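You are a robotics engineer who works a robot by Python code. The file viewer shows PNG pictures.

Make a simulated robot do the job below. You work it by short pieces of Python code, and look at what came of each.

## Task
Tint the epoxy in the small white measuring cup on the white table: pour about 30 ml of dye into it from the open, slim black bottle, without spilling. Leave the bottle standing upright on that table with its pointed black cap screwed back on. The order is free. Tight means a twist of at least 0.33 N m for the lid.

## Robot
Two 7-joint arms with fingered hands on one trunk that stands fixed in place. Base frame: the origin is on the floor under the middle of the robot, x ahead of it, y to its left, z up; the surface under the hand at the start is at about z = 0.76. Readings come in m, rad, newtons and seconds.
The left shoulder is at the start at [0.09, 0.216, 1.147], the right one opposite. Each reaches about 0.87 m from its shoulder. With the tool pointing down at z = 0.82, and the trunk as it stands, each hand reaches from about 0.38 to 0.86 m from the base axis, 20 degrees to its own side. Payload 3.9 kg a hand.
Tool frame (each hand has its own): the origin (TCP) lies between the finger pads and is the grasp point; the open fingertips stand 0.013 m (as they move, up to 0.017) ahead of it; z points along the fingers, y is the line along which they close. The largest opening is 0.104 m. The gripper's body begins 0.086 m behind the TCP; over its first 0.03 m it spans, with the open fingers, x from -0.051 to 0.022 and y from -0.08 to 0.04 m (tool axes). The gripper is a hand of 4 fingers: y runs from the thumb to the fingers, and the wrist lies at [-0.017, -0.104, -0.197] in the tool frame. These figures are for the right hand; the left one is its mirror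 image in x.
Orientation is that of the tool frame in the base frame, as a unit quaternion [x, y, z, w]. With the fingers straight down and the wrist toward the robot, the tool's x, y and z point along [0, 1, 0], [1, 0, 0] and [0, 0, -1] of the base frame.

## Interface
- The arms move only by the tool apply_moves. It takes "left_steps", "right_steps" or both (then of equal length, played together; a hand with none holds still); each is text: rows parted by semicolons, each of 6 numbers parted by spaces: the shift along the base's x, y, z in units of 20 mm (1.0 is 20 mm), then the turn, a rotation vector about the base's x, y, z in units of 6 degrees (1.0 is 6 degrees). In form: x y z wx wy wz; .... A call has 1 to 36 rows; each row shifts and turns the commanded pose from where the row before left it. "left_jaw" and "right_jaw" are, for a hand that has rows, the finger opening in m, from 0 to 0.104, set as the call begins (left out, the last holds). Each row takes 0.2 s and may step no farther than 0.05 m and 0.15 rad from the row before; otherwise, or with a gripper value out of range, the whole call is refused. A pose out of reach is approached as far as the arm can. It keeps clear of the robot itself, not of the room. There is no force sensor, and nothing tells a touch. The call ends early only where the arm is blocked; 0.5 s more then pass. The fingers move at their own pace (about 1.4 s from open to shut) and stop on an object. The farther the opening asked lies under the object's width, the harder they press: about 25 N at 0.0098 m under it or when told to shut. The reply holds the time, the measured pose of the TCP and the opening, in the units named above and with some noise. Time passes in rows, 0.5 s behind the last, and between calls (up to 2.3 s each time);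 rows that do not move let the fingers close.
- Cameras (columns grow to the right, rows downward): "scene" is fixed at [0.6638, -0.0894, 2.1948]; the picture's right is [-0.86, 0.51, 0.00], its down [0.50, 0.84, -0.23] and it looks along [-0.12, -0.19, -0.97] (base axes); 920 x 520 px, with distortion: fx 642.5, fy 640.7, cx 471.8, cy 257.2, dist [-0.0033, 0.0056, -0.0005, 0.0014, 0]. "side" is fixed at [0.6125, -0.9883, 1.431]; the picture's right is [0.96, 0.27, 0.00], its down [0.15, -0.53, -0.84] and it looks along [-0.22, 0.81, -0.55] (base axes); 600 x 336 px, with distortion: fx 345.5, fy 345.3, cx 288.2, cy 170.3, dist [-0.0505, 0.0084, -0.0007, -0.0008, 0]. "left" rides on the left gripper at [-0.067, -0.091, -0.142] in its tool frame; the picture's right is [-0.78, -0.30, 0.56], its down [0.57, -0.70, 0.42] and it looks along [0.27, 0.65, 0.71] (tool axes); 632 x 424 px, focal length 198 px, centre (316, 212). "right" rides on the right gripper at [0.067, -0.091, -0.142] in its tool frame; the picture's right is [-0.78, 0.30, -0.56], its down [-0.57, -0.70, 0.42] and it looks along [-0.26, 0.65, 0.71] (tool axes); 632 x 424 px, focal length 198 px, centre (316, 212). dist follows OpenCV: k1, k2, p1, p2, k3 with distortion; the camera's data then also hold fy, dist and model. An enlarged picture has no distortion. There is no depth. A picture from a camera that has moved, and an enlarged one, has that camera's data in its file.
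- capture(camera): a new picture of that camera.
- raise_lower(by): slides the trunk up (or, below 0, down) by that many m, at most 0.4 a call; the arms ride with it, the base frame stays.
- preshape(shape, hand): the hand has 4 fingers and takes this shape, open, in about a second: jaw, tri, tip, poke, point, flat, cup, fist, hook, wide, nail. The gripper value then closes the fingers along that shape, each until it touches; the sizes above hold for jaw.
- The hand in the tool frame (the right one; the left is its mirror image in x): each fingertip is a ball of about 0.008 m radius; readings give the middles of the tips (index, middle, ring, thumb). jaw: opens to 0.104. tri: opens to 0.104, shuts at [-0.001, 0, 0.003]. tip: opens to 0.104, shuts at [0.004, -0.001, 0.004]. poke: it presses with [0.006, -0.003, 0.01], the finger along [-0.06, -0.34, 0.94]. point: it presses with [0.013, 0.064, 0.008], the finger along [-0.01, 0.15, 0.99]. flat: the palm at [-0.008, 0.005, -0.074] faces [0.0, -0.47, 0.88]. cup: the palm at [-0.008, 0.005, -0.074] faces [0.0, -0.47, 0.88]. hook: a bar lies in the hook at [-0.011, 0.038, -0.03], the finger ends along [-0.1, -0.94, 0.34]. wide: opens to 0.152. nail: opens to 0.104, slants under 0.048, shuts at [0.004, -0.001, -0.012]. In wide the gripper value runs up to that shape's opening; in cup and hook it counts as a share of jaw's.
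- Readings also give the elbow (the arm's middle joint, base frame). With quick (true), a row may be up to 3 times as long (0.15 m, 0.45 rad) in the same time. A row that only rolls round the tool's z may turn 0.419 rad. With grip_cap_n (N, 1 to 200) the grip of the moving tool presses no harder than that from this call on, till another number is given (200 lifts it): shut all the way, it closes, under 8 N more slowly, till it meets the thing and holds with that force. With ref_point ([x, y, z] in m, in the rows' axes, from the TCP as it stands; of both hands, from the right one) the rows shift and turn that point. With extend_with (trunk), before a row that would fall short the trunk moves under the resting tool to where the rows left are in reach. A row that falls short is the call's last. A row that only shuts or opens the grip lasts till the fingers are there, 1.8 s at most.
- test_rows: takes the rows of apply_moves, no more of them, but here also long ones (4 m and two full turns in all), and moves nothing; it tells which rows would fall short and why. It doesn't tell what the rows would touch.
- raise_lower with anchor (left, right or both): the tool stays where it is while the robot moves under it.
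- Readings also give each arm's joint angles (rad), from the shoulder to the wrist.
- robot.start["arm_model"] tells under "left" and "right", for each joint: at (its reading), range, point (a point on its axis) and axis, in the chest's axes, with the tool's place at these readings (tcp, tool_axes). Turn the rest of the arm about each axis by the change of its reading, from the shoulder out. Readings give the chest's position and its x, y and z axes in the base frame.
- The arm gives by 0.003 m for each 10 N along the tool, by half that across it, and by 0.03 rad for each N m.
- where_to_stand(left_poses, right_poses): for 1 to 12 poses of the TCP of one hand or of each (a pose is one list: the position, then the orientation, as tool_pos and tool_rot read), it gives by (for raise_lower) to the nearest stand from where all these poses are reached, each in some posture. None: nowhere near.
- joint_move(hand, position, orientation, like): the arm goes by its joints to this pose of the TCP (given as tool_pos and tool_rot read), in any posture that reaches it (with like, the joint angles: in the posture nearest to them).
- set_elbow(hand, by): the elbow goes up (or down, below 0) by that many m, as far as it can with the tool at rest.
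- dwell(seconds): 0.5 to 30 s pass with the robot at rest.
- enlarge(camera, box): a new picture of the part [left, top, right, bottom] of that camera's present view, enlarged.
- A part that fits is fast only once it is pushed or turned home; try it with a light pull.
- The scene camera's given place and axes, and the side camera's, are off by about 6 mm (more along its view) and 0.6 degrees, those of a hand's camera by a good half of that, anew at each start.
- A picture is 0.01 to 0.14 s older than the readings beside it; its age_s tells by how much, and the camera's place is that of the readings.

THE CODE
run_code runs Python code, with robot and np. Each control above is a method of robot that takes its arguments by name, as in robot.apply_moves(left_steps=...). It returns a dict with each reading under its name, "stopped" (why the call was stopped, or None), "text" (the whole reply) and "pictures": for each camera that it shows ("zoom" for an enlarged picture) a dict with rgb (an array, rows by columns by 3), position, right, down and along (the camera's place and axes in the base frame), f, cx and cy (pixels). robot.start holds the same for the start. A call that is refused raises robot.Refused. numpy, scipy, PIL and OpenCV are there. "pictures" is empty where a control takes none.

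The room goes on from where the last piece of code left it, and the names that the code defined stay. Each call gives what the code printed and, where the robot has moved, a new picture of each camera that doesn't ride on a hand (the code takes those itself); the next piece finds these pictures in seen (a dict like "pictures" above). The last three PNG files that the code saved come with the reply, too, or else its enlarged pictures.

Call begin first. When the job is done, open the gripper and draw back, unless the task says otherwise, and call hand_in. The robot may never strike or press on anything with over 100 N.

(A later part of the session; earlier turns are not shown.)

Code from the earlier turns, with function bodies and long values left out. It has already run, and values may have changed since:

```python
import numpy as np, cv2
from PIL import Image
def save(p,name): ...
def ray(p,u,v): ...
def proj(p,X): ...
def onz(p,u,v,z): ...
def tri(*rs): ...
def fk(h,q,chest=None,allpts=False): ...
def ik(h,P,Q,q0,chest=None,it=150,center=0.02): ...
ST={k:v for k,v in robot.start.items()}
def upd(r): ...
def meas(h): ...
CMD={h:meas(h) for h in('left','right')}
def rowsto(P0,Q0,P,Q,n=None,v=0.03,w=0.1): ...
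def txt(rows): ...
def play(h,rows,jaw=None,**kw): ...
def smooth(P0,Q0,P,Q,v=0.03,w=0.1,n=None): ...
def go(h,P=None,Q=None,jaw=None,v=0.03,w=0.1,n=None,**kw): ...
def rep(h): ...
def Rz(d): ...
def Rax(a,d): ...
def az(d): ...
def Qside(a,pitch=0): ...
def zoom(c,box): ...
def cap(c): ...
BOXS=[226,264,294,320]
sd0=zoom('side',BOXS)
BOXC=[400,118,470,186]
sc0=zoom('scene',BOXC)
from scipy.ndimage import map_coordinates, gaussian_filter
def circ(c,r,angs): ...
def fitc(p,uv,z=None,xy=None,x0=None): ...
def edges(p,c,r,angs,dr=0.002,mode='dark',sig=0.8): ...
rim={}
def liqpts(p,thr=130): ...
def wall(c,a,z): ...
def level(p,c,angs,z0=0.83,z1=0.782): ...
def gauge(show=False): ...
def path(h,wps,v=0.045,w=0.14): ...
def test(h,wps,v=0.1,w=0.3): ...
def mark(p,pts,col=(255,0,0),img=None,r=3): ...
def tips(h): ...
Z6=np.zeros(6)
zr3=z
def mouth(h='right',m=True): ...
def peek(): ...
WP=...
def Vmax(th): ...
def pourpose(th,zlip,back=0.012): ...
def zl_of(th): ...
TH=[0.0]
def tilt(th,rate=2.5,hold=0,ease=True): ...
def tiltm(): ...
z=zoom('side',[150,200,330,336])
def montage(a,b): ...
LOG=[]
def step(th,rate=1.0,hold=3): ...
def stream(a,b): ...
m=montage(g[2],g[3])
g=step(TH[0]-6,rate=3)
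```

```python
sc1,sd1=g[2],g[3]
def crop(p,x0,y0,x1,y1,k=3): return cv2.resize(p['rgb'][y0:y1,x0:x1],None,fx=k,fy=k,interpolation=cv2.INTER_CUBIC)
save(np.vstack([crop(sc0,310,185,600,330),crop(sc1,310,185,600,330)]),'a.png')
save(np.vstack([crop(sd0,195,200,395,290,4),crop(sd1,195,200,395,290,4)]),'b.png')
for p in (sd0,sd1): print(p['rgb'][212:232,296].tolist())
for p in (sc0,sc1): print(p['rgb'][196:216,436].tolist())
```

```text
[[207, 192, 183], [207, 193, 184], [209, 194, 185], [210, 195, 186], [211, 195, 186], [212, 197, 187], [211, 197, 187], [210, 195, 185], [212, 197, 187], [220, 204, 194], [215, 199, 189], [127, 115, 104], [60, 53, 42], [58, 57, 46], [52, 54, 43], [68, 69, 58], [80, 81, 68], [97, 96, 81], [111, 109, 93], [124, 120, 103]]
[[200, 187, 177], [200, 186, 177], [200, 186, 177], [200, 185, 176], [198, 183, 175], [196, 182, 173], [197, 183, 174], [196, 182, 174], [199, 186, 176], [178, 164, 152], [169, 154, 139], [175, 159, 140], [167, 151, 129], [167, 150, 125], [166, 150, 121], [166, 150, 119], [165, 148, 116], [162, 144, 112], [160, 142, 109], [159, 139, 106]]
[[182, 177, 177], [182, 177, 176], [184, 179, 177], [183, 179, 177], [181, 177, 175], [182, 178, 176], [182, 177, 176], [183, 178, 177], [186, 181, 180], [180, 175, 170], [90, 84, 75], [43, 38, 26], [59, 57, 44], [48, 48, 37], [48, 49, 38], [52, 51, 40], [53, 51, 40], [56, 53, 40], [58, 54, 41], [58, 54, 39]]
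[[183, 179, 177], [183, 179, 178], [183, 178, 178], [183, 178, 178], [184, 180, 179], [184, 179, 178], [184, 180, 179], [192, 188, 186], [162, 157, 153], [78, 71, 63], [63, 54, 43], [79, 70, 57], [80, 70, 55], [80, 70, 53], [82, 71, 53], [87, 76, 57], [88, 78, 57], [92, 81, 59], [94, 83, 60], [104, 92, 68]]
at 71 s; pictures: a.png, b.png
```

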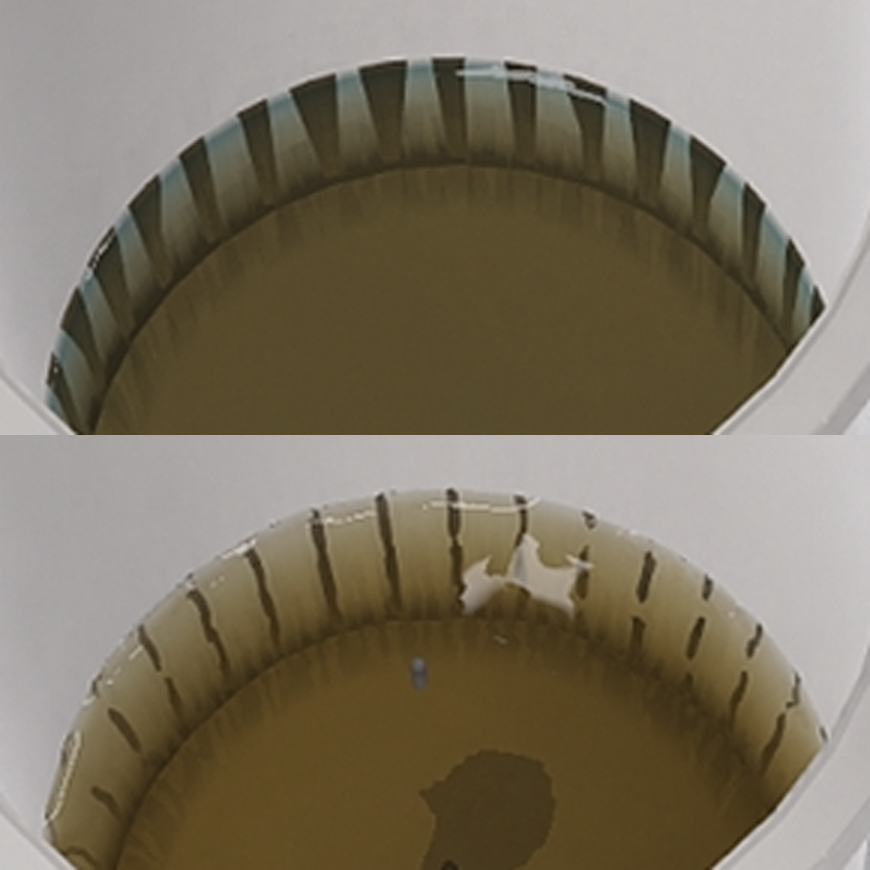

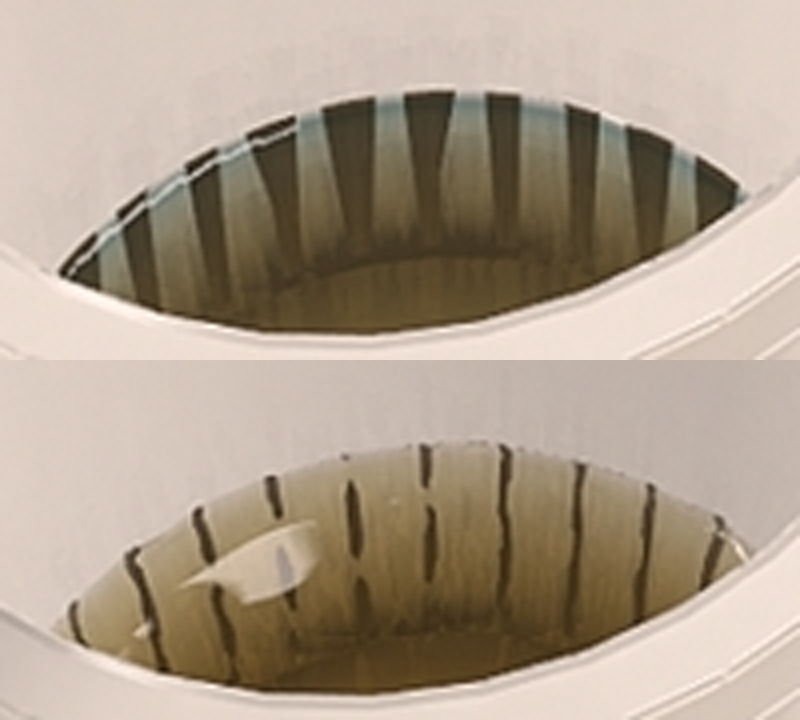

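```python
import glob
fs=sorted(glob.glob('*_zoom.png')); print(fs[-32:])
ims=[(f,np.array(Image.open(f).convert('RGB'))) for f in fs[-32:]]
scs=[(f,i) for f,i in ims if i.shape==sc0['rgb'].shape][-9:]; sds=[(f,i) for f,i in ims if i.shape==sd0['rgb'].shape][-9:]
print([f for f,_ in scs],[f for f,_ in sds])
t=[i[60:370,300:610] for f,i in scs[1:]]; save(np.vstack([np.hstack(t[:4]),np.hstack(t[4:])]),'a.png')
t=[i[80:300,150:400] for f,i in sds[1:]]; save(np.vstack([np.hstack(t[:4]),np.hstack(t[4:])]),'b.png')
```

```text
[]
[] []
Traceback (most recent call last):
  File "code22", line 7, in <module>
    t=[i[60:370,300:610] for f,i in scs[1:]]; save(np.vstack([np.hstack(t[:4]),np.hstack(t[4:])]),'a.png')
                                                              ~~~~~~~~~^^^^^^^
ValueError: need at least one array to concatenate
at 71 s; pictures: none, as the robot has not moved
```

```python
def level(p,c,angs,z0=0.812,z1=0.783,dl=13):
    g=gaussian_filter(p['rgb'][:,:,2].astype(float),0.6); out=[]
    N=291; zs=np.linspace(z0,z1,N)
    for a in angs:
        pts=np.array([proj(p,wall(c,a,z)) for z in zs[::29]])
        uv=np.c_[np.interp(np.arange(N),np.arange(0,N,29),pts[:,0]),np.interp(np.arange(N),np.arange(0,N,29),pts[:,1])]
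        s=map_coordinates(g,[uv[:,1],uv[:,0]],order=1,mode='nearest')
        res=np.nan
        if np.median(s[:40])>130:
            for i in range(45,N-15):
                hi=np.median(s[i-45:i-15])
                if s[i]<hi-dl and np.median(s[i:i+60])<hi-dl: res=zs[i]; break
        out.append(res)
    return np.array(out)
ASC=np.arange(-165,-60,1.5); ASD=np.arange(84,142,1.)
csc=rim['sc'][0][2:4]; csd=rim['sd'][0][2:4]
Lo_sc=level(sc0,csc,ASC); Lo_sd=level(sd0,csd,ASD)
L0sc=level(sc1,csc,ASC); L0sd=level(sd1,csd,ASD)
print(((L0sc-Lo_sc)*1000).round(1),((L0sd-Lo_sd)*1000).round(1))
print(np.nanmedian(L0sc-Lo_sc)*5350,np.nanmedian(L0sd-Lo_sd)*5350)
KEEP=[]
def gauge(show=False):
    a=zoom('scene',BOXC); b=zoom('side',BOXS); KEEP.append((ST['clock'],TH[0],a,b))
    da=level(a,csc,ASC)-L0sc; db=level(b,csd,ASD)-L0sd
    if show: print((da*1000).round(1),(db*1000).round(1))
    return np.nanmedian(da)*5350,np.nanmedian(db)*5350,a,b
upd(robot.dwell(seconds=2)); g=gauge(); print(g[:2]); save(montage(g[2],g[3]),'a.png')
```

```text
[ 1.8  0.7  0.7  1.2  0.8  0.7  1.9  1.4  0.5  0.5  0.5  0.2 -0.5  0.6
  0.6 -0.2  0.7  0.7  0.2  0.3  0.8  0.8 -1.2  0.6  0.2  0.4  0.5  0.6
  0.8  0.3  1.   0.3  0.6  1.   0.6  0.6  0.5  0.5  0.2  0.5  0.9  0.7
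  0.8  1.1  1.   1.   1.3  1.6  1.   0.7  0.7  0.5  0.7  0.2  1.1  0.9
  0.4  1.1  0.6  1.   1.3  1.   0.5  0.5  0.8  0.7  0.9  1.5  0.9  0.8] [1.4 1.5 1.5 0.9 0.5 0.7 0.7 0.6 0.2 0.7 0.5 0.6 0.9 0.8 0.7 0.6 1.1 1.1
 0.9 1.4 1.5 1.2 1.  0.5 0.8 0.6 0.8 0.7 0.9 0.7 0.9 0.8 0.6 0.4 0.4 0.4
 0.8 0.8 0.4 0.4 0.7 0.8 0.8 0.4 0.4 0.3 0.9 1.  0.6 0.5 0.6 0.9 1.  1.2
 0.7 0.5 1.1 1.1]
3.7450000000001813 4.012499999999855
(np.float64(0.0), np.float64(0.0))
at 73 s; pictures: scene, side, a.png
```

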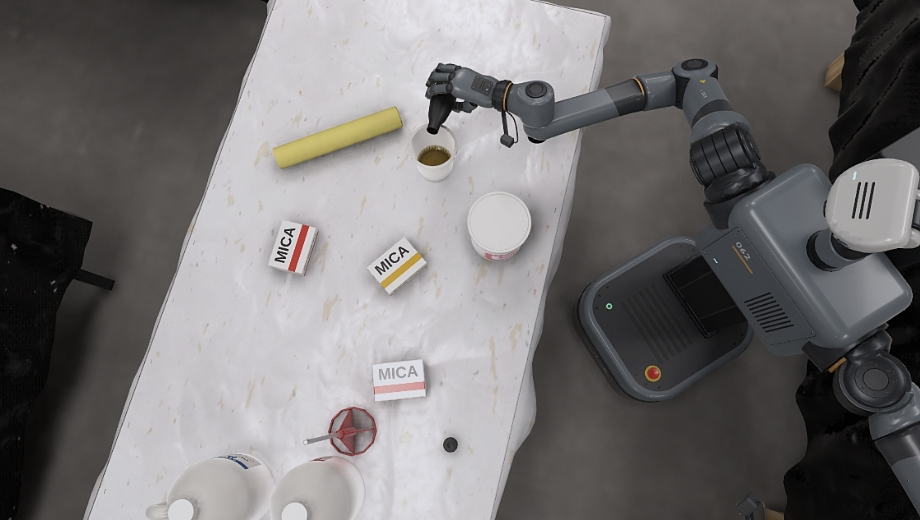

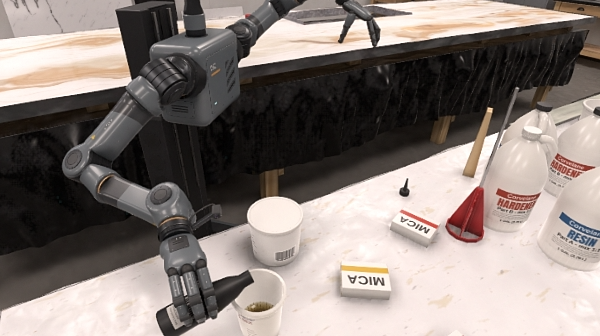

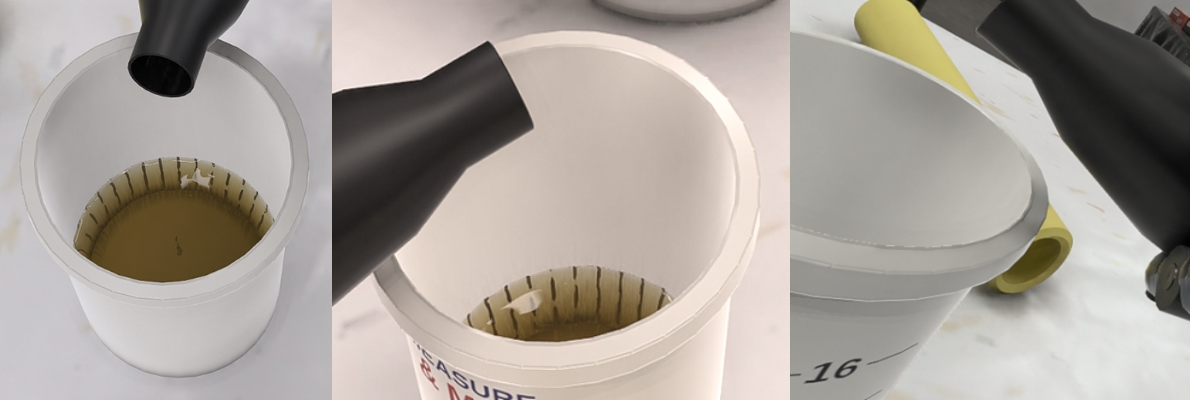

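```python
def hold(n=1):
    play('right',[Z6]*n); g=gauge(); LOG.append((ST['clock'],TH[0],g[0],g[1])); print('t %.1f th %.2f meas %.2f  ml %.1f %.1f'%(ST['clock'],TH[0],tiltm(),g[0],g[1])); return g
g=step(85,rate=1.2,hold=2)
ms=[]
for th in (85,85.5,85.5,86,86,86.5,86.5,87,87):
    if np.nanmax(g[:2])>10: break
    g=step(th,hold=2) if th!=TH[0] else hold(3)
    ms.append(montage(g[2],g[3]))
THF=TH[0]
tilt(80,rate=2.5,hold=5); g=hold(5); ms.append(montage(g[2],g[3]))
save(np.vstack([ms[0],ms[len(ms)//2]]),'a.png'); save(np.vstack(ms[-2:]),'b.png')
```

```text
t 75.6 th 85.00 meas 84.99  ml 0.0 0.0
t 77.0 th 85.00 meas 84.99  ml 0.0 0.0
t 77.9 th 85.50 meas 85.34  ml 0.0 0.0
t 79.4 th 85.50 meas 85.34  ml 0.0 0.0
t 81.0 th 86.00 meas 85.81  ml 0.0 0.0
t 82.6 th 86.00 meas 85.81  ml 0.0 0.0
t 84.2 th 86.50 meas 86.32  ml 0.0 0.0
t 85.7 th 86.50 meas 86.22  ml 8.0 8.6
t 87.3 th 87.00 meas 86.75  ml 5.9 6.4
t 88.9 th 87.00 meas 86.70  ml 8.6 11.8
t 93.0 th 80.00 meas 80.05  ml 9.4 12.8
at 93 s; pictures: scene, side, a.png, b.png
```

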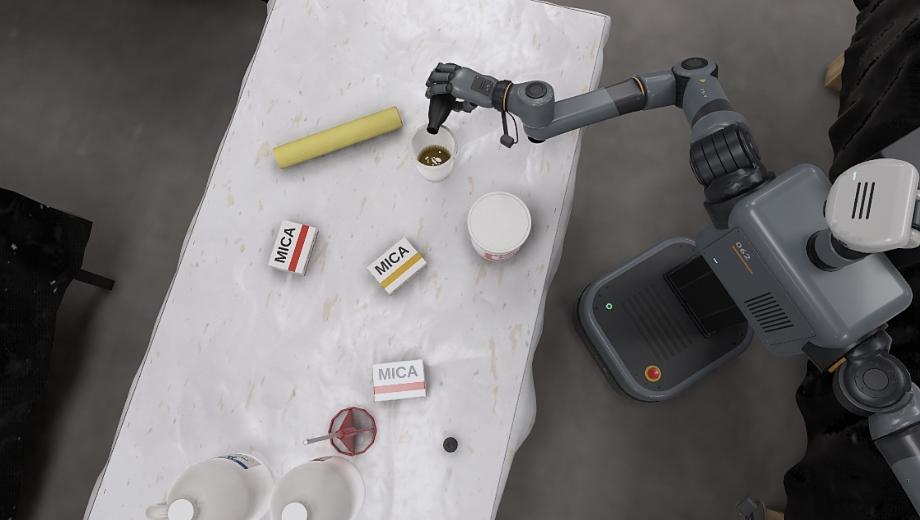

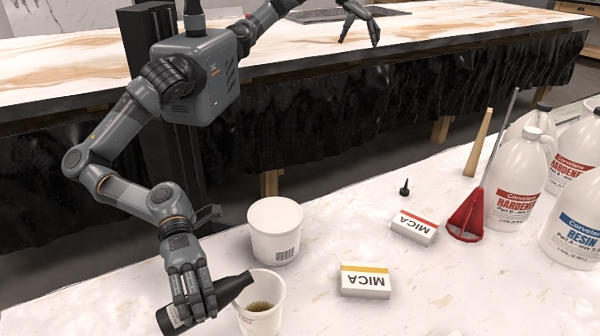

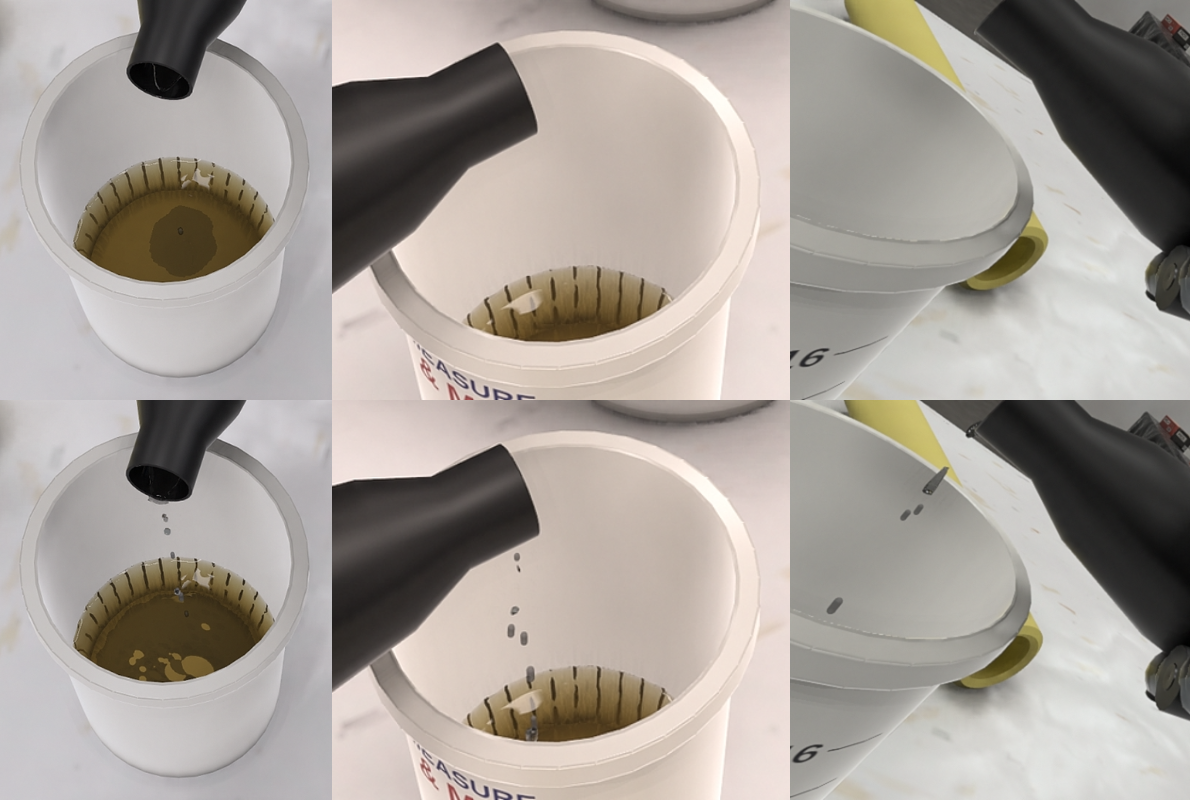

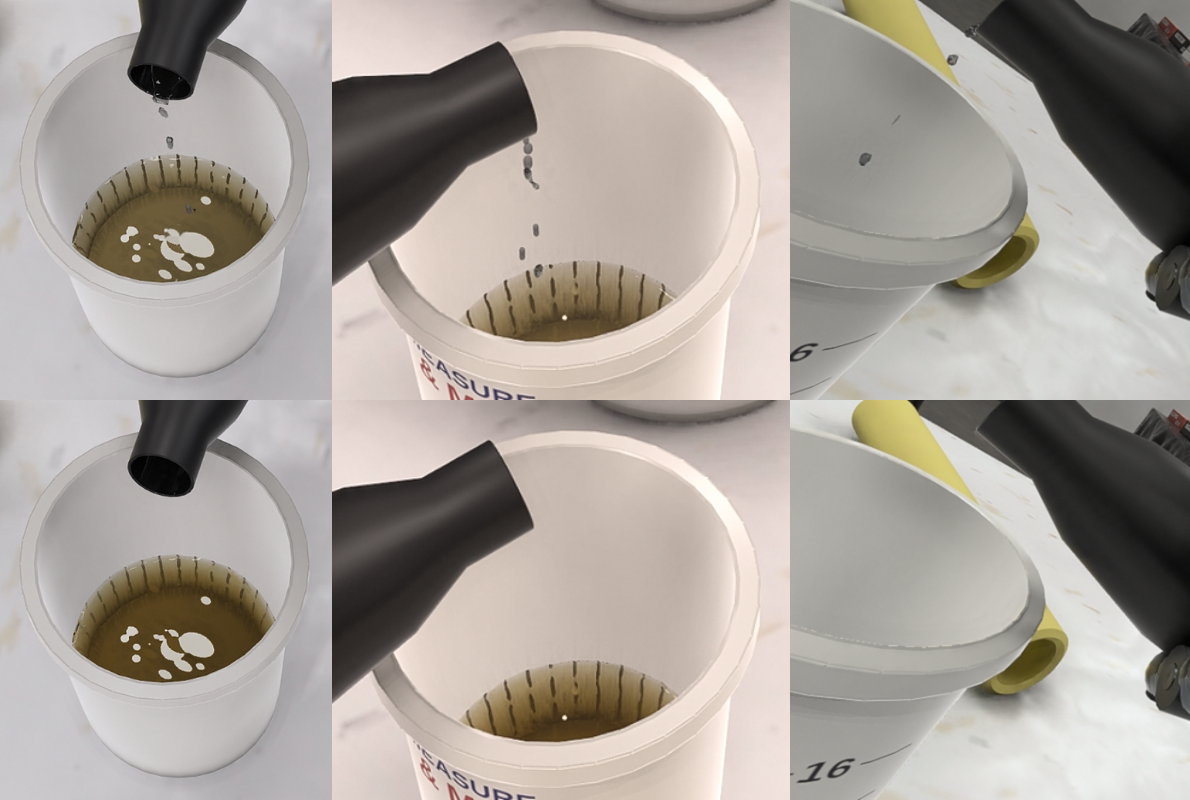

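```python
for k in range(3):
    upd(robot.dwell(seconds=3)); g=gauge(k==2); print(ST['clock'],g[:2])
save(np.vstack([crop(sc1,310,185,600,370),crop(g[2],310,185,600,370)]),'a.png')
save(np.vstack([crop(sd1,195,200,395,290,4),crop(g[3],195,200,395,290,4)]),'b.png')
t=[k[2]['rgb'][170:375,310:600] for k in KEEP[1:13]]; save(np.vstack([np.hstack(t[:4]),np.hstack(t[4:8]),np.hstack(t[8:12])]),'c.png')
```

```text
96.0 (np.float64(9.630000000000127), np.float64(12.840000000000368))
99.0 (np.float64(9.630000000000127), np.float64(12.840000000000368))
[1.5 1.7 1.2 2.  1.9 1.7 1.2 1.7 1.8 1.8 2.5 2.2 2.7 2.  1.8 1.7 1.5 1.6
 1.5 1.6 1.5 1.1 0.8 1.9 1.5 1.5 1.5 1.4 1.5 1.6 1.7 1.9 1.9 1.9 2.3 1.7
 1.8 2.4 2.  2.5 1.8 1.8 1.4 1.9 1.8 1.5 1.5 1.5 1.7 1.2 2.2 1.9 2.1 2.7
 2.2 2.1 1.8 2.  1.5 2.1 2.  1.8 1.9 1.7 1.7 1.7 2.2 1.9 2.  1.6] [2.4 2.8 2.5 2.8 2.7 3.  3.  2.7 2.9 2.6 2.8 2.7 2.9 2.5 2.5 2.5 2.5 2.2
 2.  1.9 2.2 2.5 2.5 2.5 2.4 2.5 2.4 2.4 2.2 2.4 2.4 2.4 2.6 2.3 2.3 2.2
 2.3 2.2 2.5 2.2 2.4 2.4 2.3 2.4 2.5 2.7 2.6 2.4 2.4 2.5 2.6 2.5 2.3 2.3
 2.4 2.6 2.3 2.3]
102.0 (np.float64(9.630000000000127), np.float64(13.10750000000004))
at 102 s; pictures: scene, side, a.png, b.png, c.png
```

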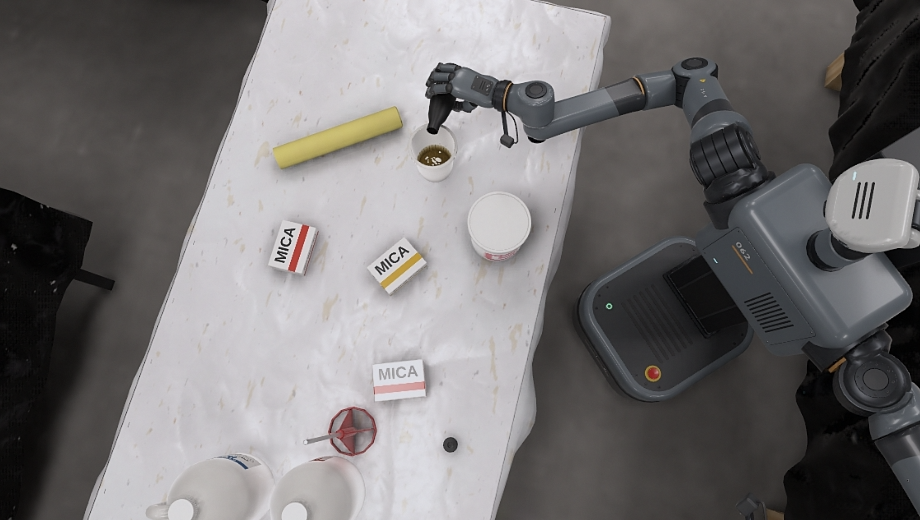

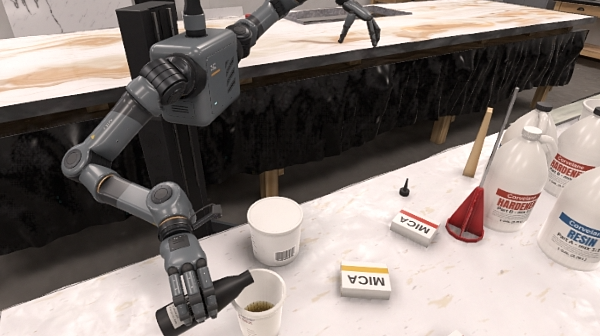

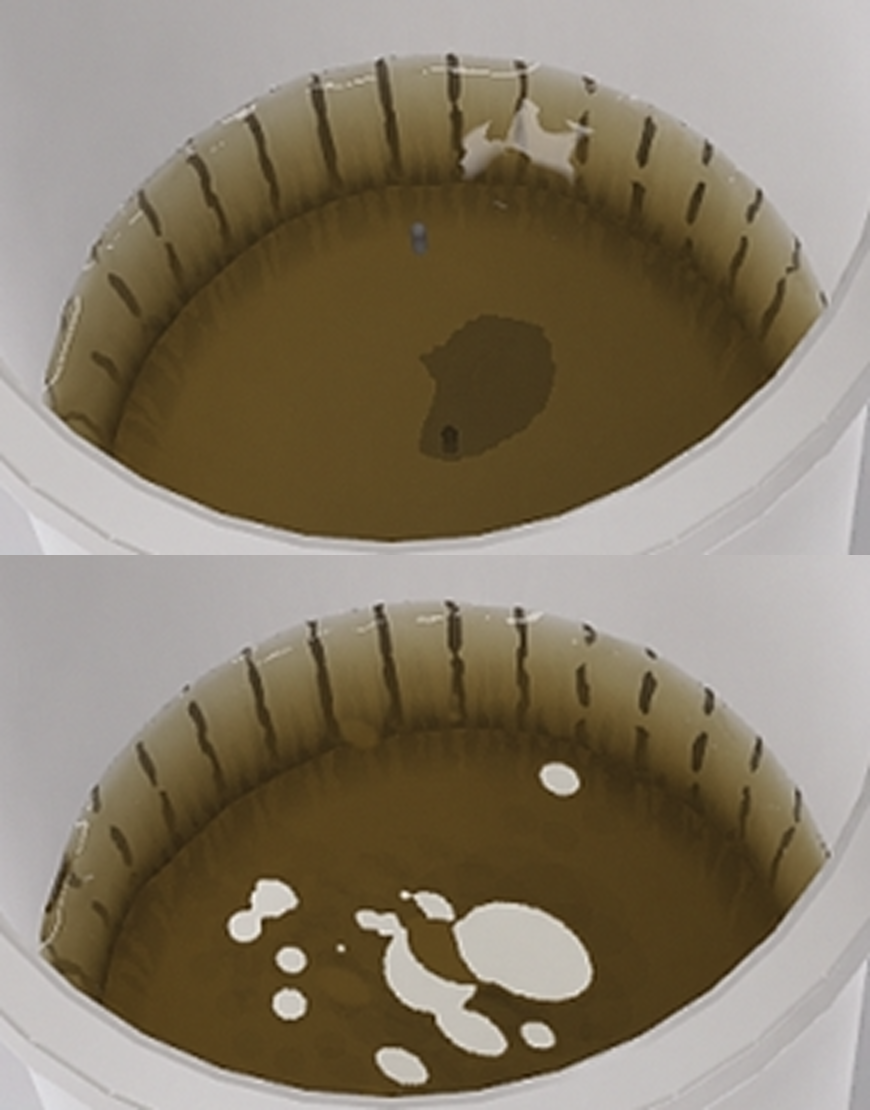

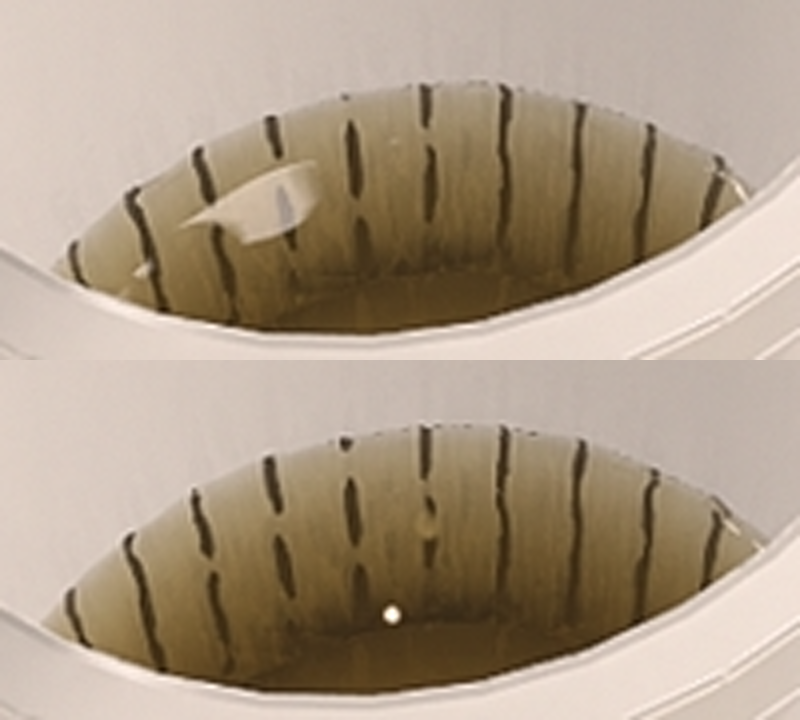

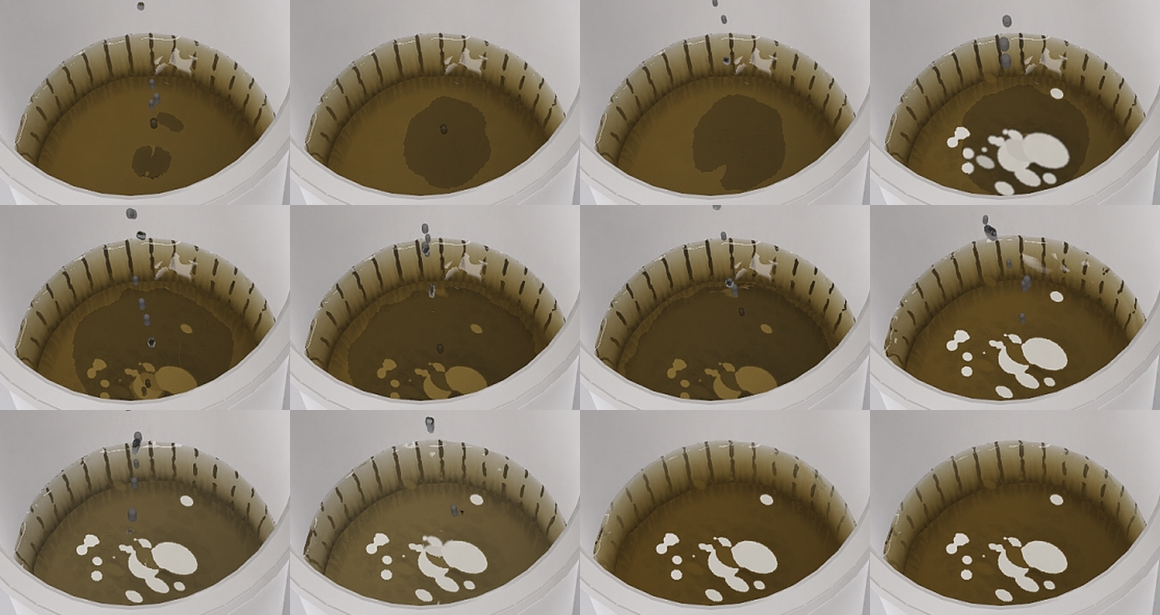

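```python
g=step(87,rate=1.2,hold=2); ms=[]
for th in (87,87.5,87.5,87.8):
    if np.nanmean(g[:2])>19: break
    g=step(th,hold=2) if th!=TH[0] else hold(3)
    ms.append(montage(g[2],g[3]))
tilt(81,rate=2.5,hold=5); g=hold(5); upd(robot.dwell(seconds=3)); g=gauge(True); print(g[:2]); ms.append(montage(g[2],g[3]))
save(np.vstack(ms[-3:]),'b.png')
```

```text
t 104.5 th 87.00 meas 86.72  ml 9.6 12.8
t 105.9 th 87.00 meas 86.72  ml 9.6 12.8
t 107.4 th 87.50 meas 87.12  ml 9.6 13.1
t 109.0 th 87.50 meas 87.12  ml 11.2 16.1
t 110.6 th 87.80 meas 87.84  ml 11.8 18.2
t 114.7 th 81.00 meas 81.14  ml 12.8 20.3
[ 2.   1.9  1.8  2.2  2.1  2.1  1.5  2.   1.5  2.6  2.7  2.5  3.2  2.6
  2.5  2.4  2.5  2.6  2.5  2.5  2.4  2.5  3.8  2.8  1.7  2.4  2.4  2.3
  2.3  2.6  2.4  2.2  2.   1.8  1.3  0.  -3.6 -0.4  2.   1.5  2.3 -5.3
 -4.5 -3.2 -2.3 -1.4 -0.2  0.9  1.6  1.8  2.3  2.5  2.8  3.4  2.8  3.1
  3.1  3.3  3.   2.7  2.8  2.8  2.9  2.8  3.3  2.8  2.9  2.7  2.9  2.7] [4.2 4.3 4.4 4.7 5.  4.9 4.8 4.6 4.7 4.4 4.6 4.4 4.4 4.2 4.2 4.  3.6 3.5
 3.5 3.2 3.3 3.6 3.7 3.6 3.4 3.6 3.5 3.4 3.2 3.4 3.5 3.7 4.  3.6 3.7 3.5
 3.6 3.4 3.8 3.7 3.8 3.8 3.8 3.7 3.9 4.  3.8 3.7 3.8 3.8 4.  4.  3.8 3.8
 3.9 4.  3.6 3.6]
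(np.float64(12.840000000000368), np.float64(20.330000000000137))
at 118 s; pictures: scene, side, b.png
```

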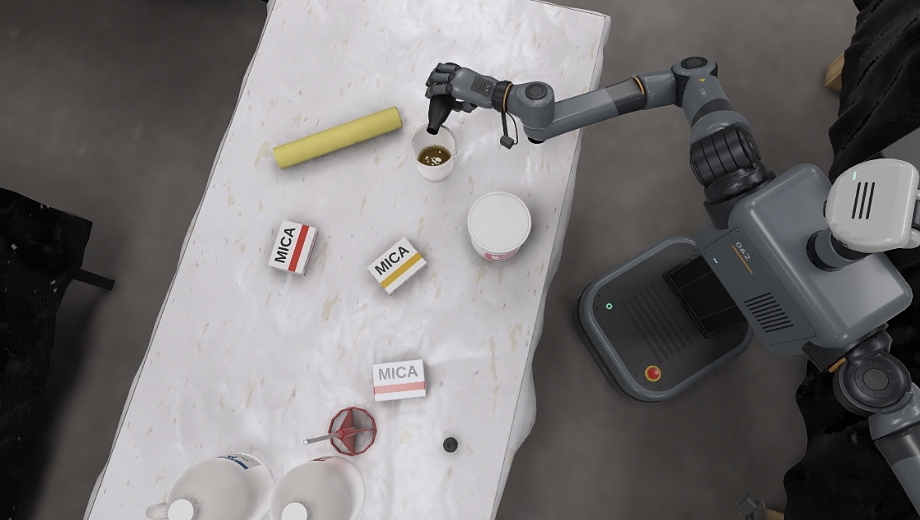

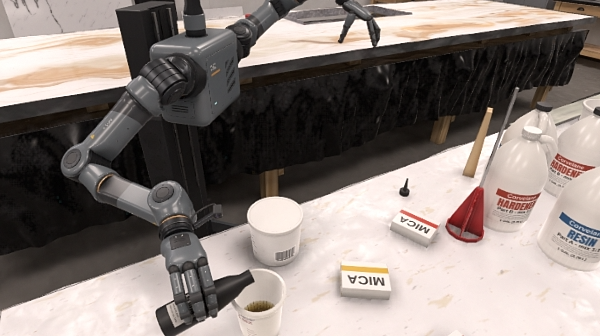

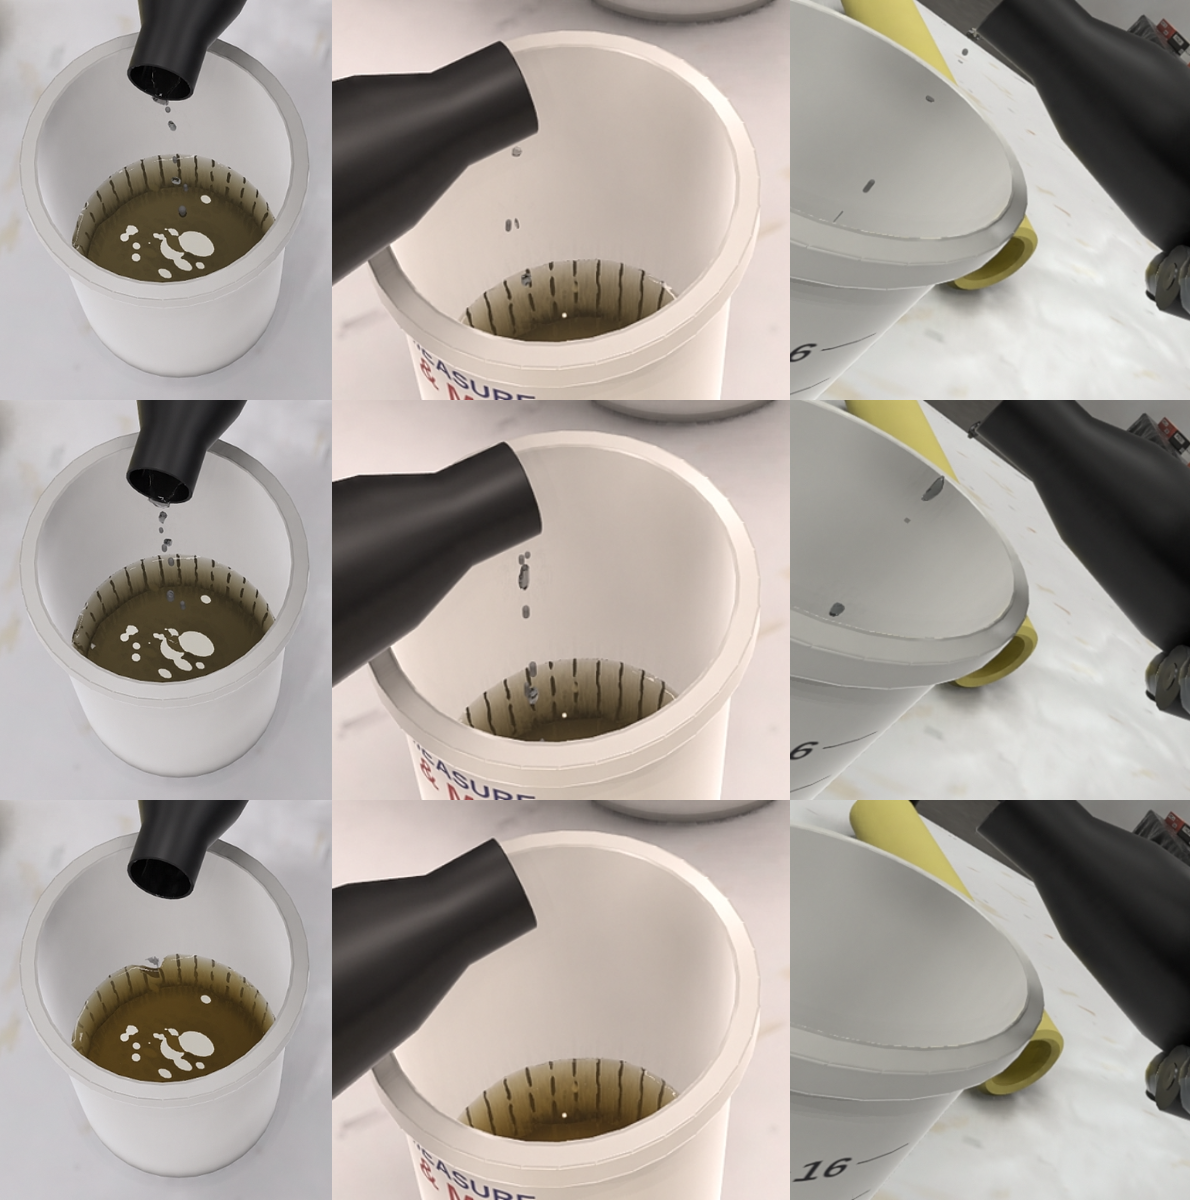

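```python
g1=g
upd(robot.dwell(seconds=10)); g=gauge(True); print(g[:2])
save(np.vstack([crop(g1[2],310,185,600,370),crop(g[2],310,185,600,370)]),'a.png')
save(np.vstack([crop(sd1,195,200,395,290,4),crop(g[3],195,200,395,290,4)]),'b.png')
t=[k[2]['rgb'][170:375,310:600] for k in KEEP[-10:-2]]; save(np.vstack([np.hstack(t[:4]),np.hstack(t[4:8])]),'c.png')
```

```text
[ 2.   1.9  1.8  2.2  2.2  2.1  1.5  2.1  1.4  2.6  2.7  2.5  3.3  2.7
  2.6  2.4  2.6  2.6  2.5  2.5  2.5  2.5  3.9  2.8  1.7  2.3  2.5  2.4
  2.3  2.5  2.4  2.1  2.1  1.9  1.4  0.  -3.6 -0.4  2.   1.6  2.3 -5.3
 -4.5 -3.2 -2.3 -1.4 -0.1  0.9  1.6  1.8  2.3  2.5  2.9  3.5  2.8  3.1
  3.1  3.4  2.9  2.7  2.7  2.8  2.9  2.8  3.4  3.   3.   2.6  2.9  2.7] [4.2 4.4 4.4 4.7 5.  4.9 4.8 4.6 4.7 4.4 4.6 4.4 4.4 4.3 4.2 4.  3.6 3.5
 3.5 3.3 3.3 3.6 3.6 3.6 3.4 3.6 3.5 3.4 3.2 3.4 3.5 3.7 4.  3.6 3.7 3.5
 3.7 3.4 3.8 3.7 3.8 3.9 3.8 3.8 3.9 4.  3.8 3.7 3.8 3.8 4.  4.  3.7 3.8
 3.9 3.9 3.6 3.6]
(np.float64(13.10750000000004), np.float64(20.330000000000137))
at 128 s; pictures: scene, side, a.png, b.png, c.png
```

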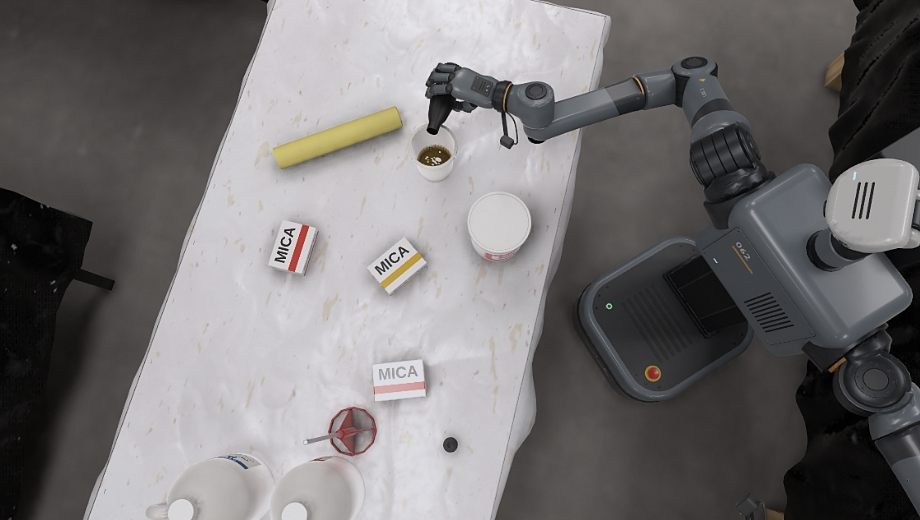

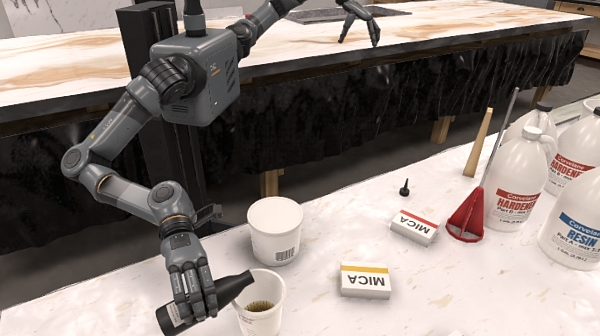

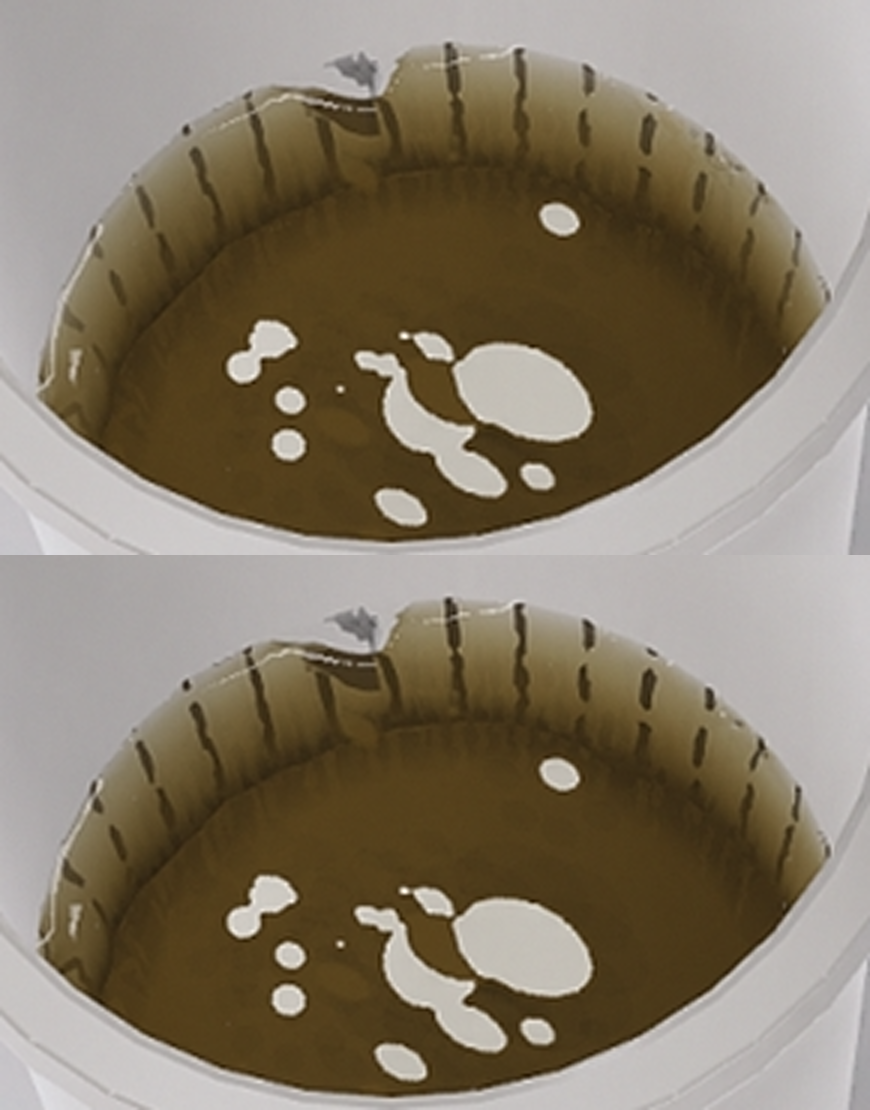

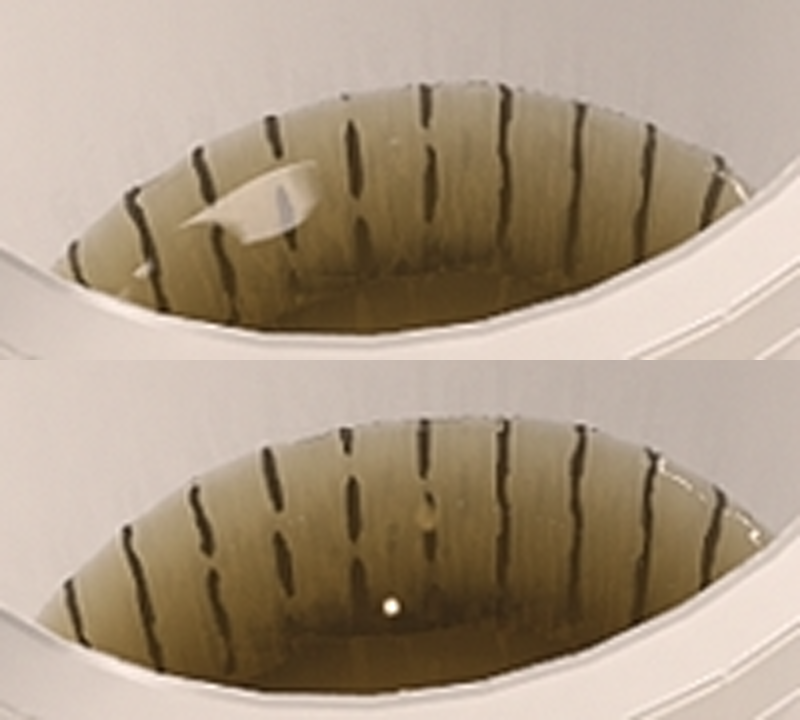

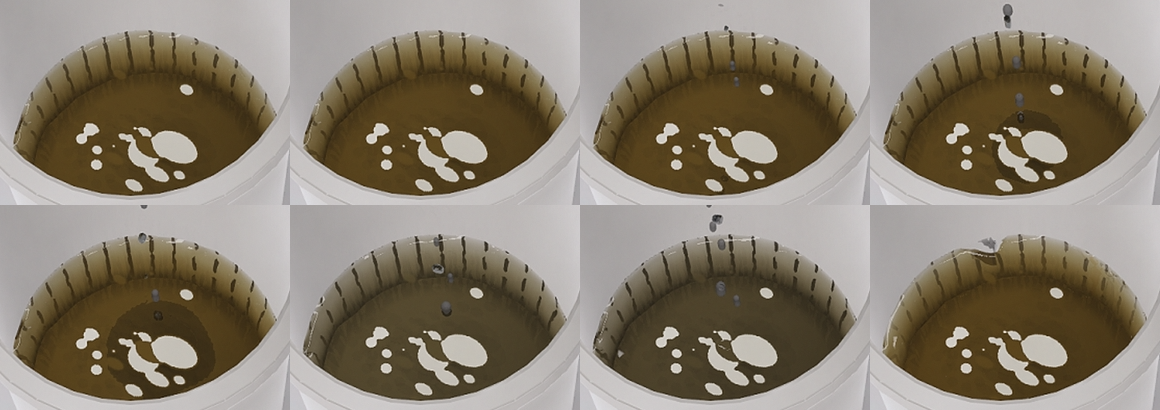

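```python
from scipy import ndimage as ndi
def blob(p,u,v,w=14,h=14,thr=None):
    g=p['rgb'][v-h:v+h,u-w:u+w].astype(float).mean(2); bg=np.percentile(g,30); mx=g.max()
    if mx<170: return None
    wt=np.clip((g-bg)/(mx-bg)-0.25,0,0.5); lab,n=ndi.label(wt>0); k=lab[np.unravel_index(g.argmax(),g.shape)]
    cy,cx=ndi.center_of_mass(wt*(lab==k)); return np.array([cx+u-w,cy+v-h])
def fleck(a,b):
    s=blob(a,496,258); d=blob(b,293,260,8,9); return s,d
for t,th,a,b in KEEP:
    s,d=fleck(a,b)
    if s is None: print(t,th,None); continue
    o,dd=ray(a,*s)
    if 'F0' not in globals(): F0=onz(a,*s,0.792)
    k=((F0-o)[:2]@dd[:2])/(dd[:2]@dd[:2]); zz=(o+k*dd)[2]
    zd=None
    if d is not None:
        if 'F1' not in globals(): F1=onz(b,*d,0.792)
        o,dd=ray(b,*d); k=((F1-o)[:2]@dd[:2])/(dd[:2]@dd[:2]); zd=round(((o+k*dd)[2]-0.792)*1000,2)
    print(t,th,s,round((zz-0.792)*1000,2),d,zd)
```

```text
73.3 79.0 None
75.6 85 None
77.0 85 None
77.9 85.5 None
79.4 85.5 [496.3165 263.097 ] 0.0 [292.8569 267.5683] 0.0
81.0 86 None
82.6 86 None
84.2 86.5 None
85.7 86.5 [496.2151 261.1789] 1.52 [292.7237 265.7443] 1.07
87.3 87 [496.2152 260.499 ] 2.05 [292.6733 264.8765] 1.58
88.9 87 [496.106  259.2048] 3.07 [292.5046 263.2221] 2.55
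93.0 80 [496.099  259.2135] 3.07 [292.5048 263.2293] 2.54
96.0 80 [496.1033 259.2145] 3.06 [292.5071 263.228 ] 2.54
99.0 80 [496.102  259.2167] 3.06 [292.5072 263.2315] 2.54
102.0 80 [496.1019 259.2134] 3.07 [292.5067 263.2314] 2.54
104.5 87 [496.1077 259.2218] 3.06 [292.5065 263.2346] 2.54
105.9 87 [496.1064 259.2252] 3.06 [292.505  263.2206] 2.55
107.4 87.5 [496.1056 259.2223] 3.06 [292.507  263.2252] 2.55
109.0 87.5 [496.025  257.6337] 4.31 [292.3028 261.185 ] 3.74
110.6 87.8 [496.0233 257.6382] 4.3 [292.3046 261.1817] 3.74
114.7 81 [496.0307 257.6388] 4.3 [292.3103 261.1941] 3.74
117.7 81 [496.0322 257.638 ] 4.3 [292.3109 261.1942] 3.74
127.7 81 [496.0303 257.637 ] 4.31 [292.315  261.1879] 3.74
at 128 s; pictures: none, as the robot has not moved
```

```python
zr4=zoom('right',[170,120,400,340])
tilt(60,rate=2.0); upd(robot.dwell(seconds=1)); tilt(0,rate=3); 
g=gauge(); print(g[:2],fleck(g[2],g[3]))
go('right',*WP[2],v=0.02); go('right',*WP[1],v=0.02); upd(robot.dwell(seconds=3)); rep('right')
pk=peek(); zr5=zoom('right',[170,120,400,340])
save(np.hstack([pk*0,pk*0,pk,pk*0]),'a.png')
def corners(z):
    g=z['rgb'].astype(float).mean(2)[60:140,185:260]; m=g<45
    ys,xs=np.nonzero(m); return (xs.min()+185,ys[xs==xs.min()].mean()+60),(xs[ys==ys.min()].mean()+185,ys.min()+60)
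save(np.hstack([crop(z,185,60,285,160,4) for z in (zr3,zr4,zr5)]),'b.png')
```

```text
(np.float64(12.304999999999833), np.float64(20.330000000000137)) (array([496.0257, 257.6321]), array([292.2998, 261.214 ]))
right pos [ 0.6207 -0.3598  1.0309] err [0.0007 0.0002 0.0009] roterr deg [ 0.1161 -0.1421  0.0227] w 0.0349 q [0.01, 0.454, 0.103, 2.142, 0.068, -0.764, 1.868] elbow [0.1037, -0.3545, 0.8619] t 147.6
view angle 14.891208186507098
at 148 s; pictures: scene, side, a.png, b.png
```

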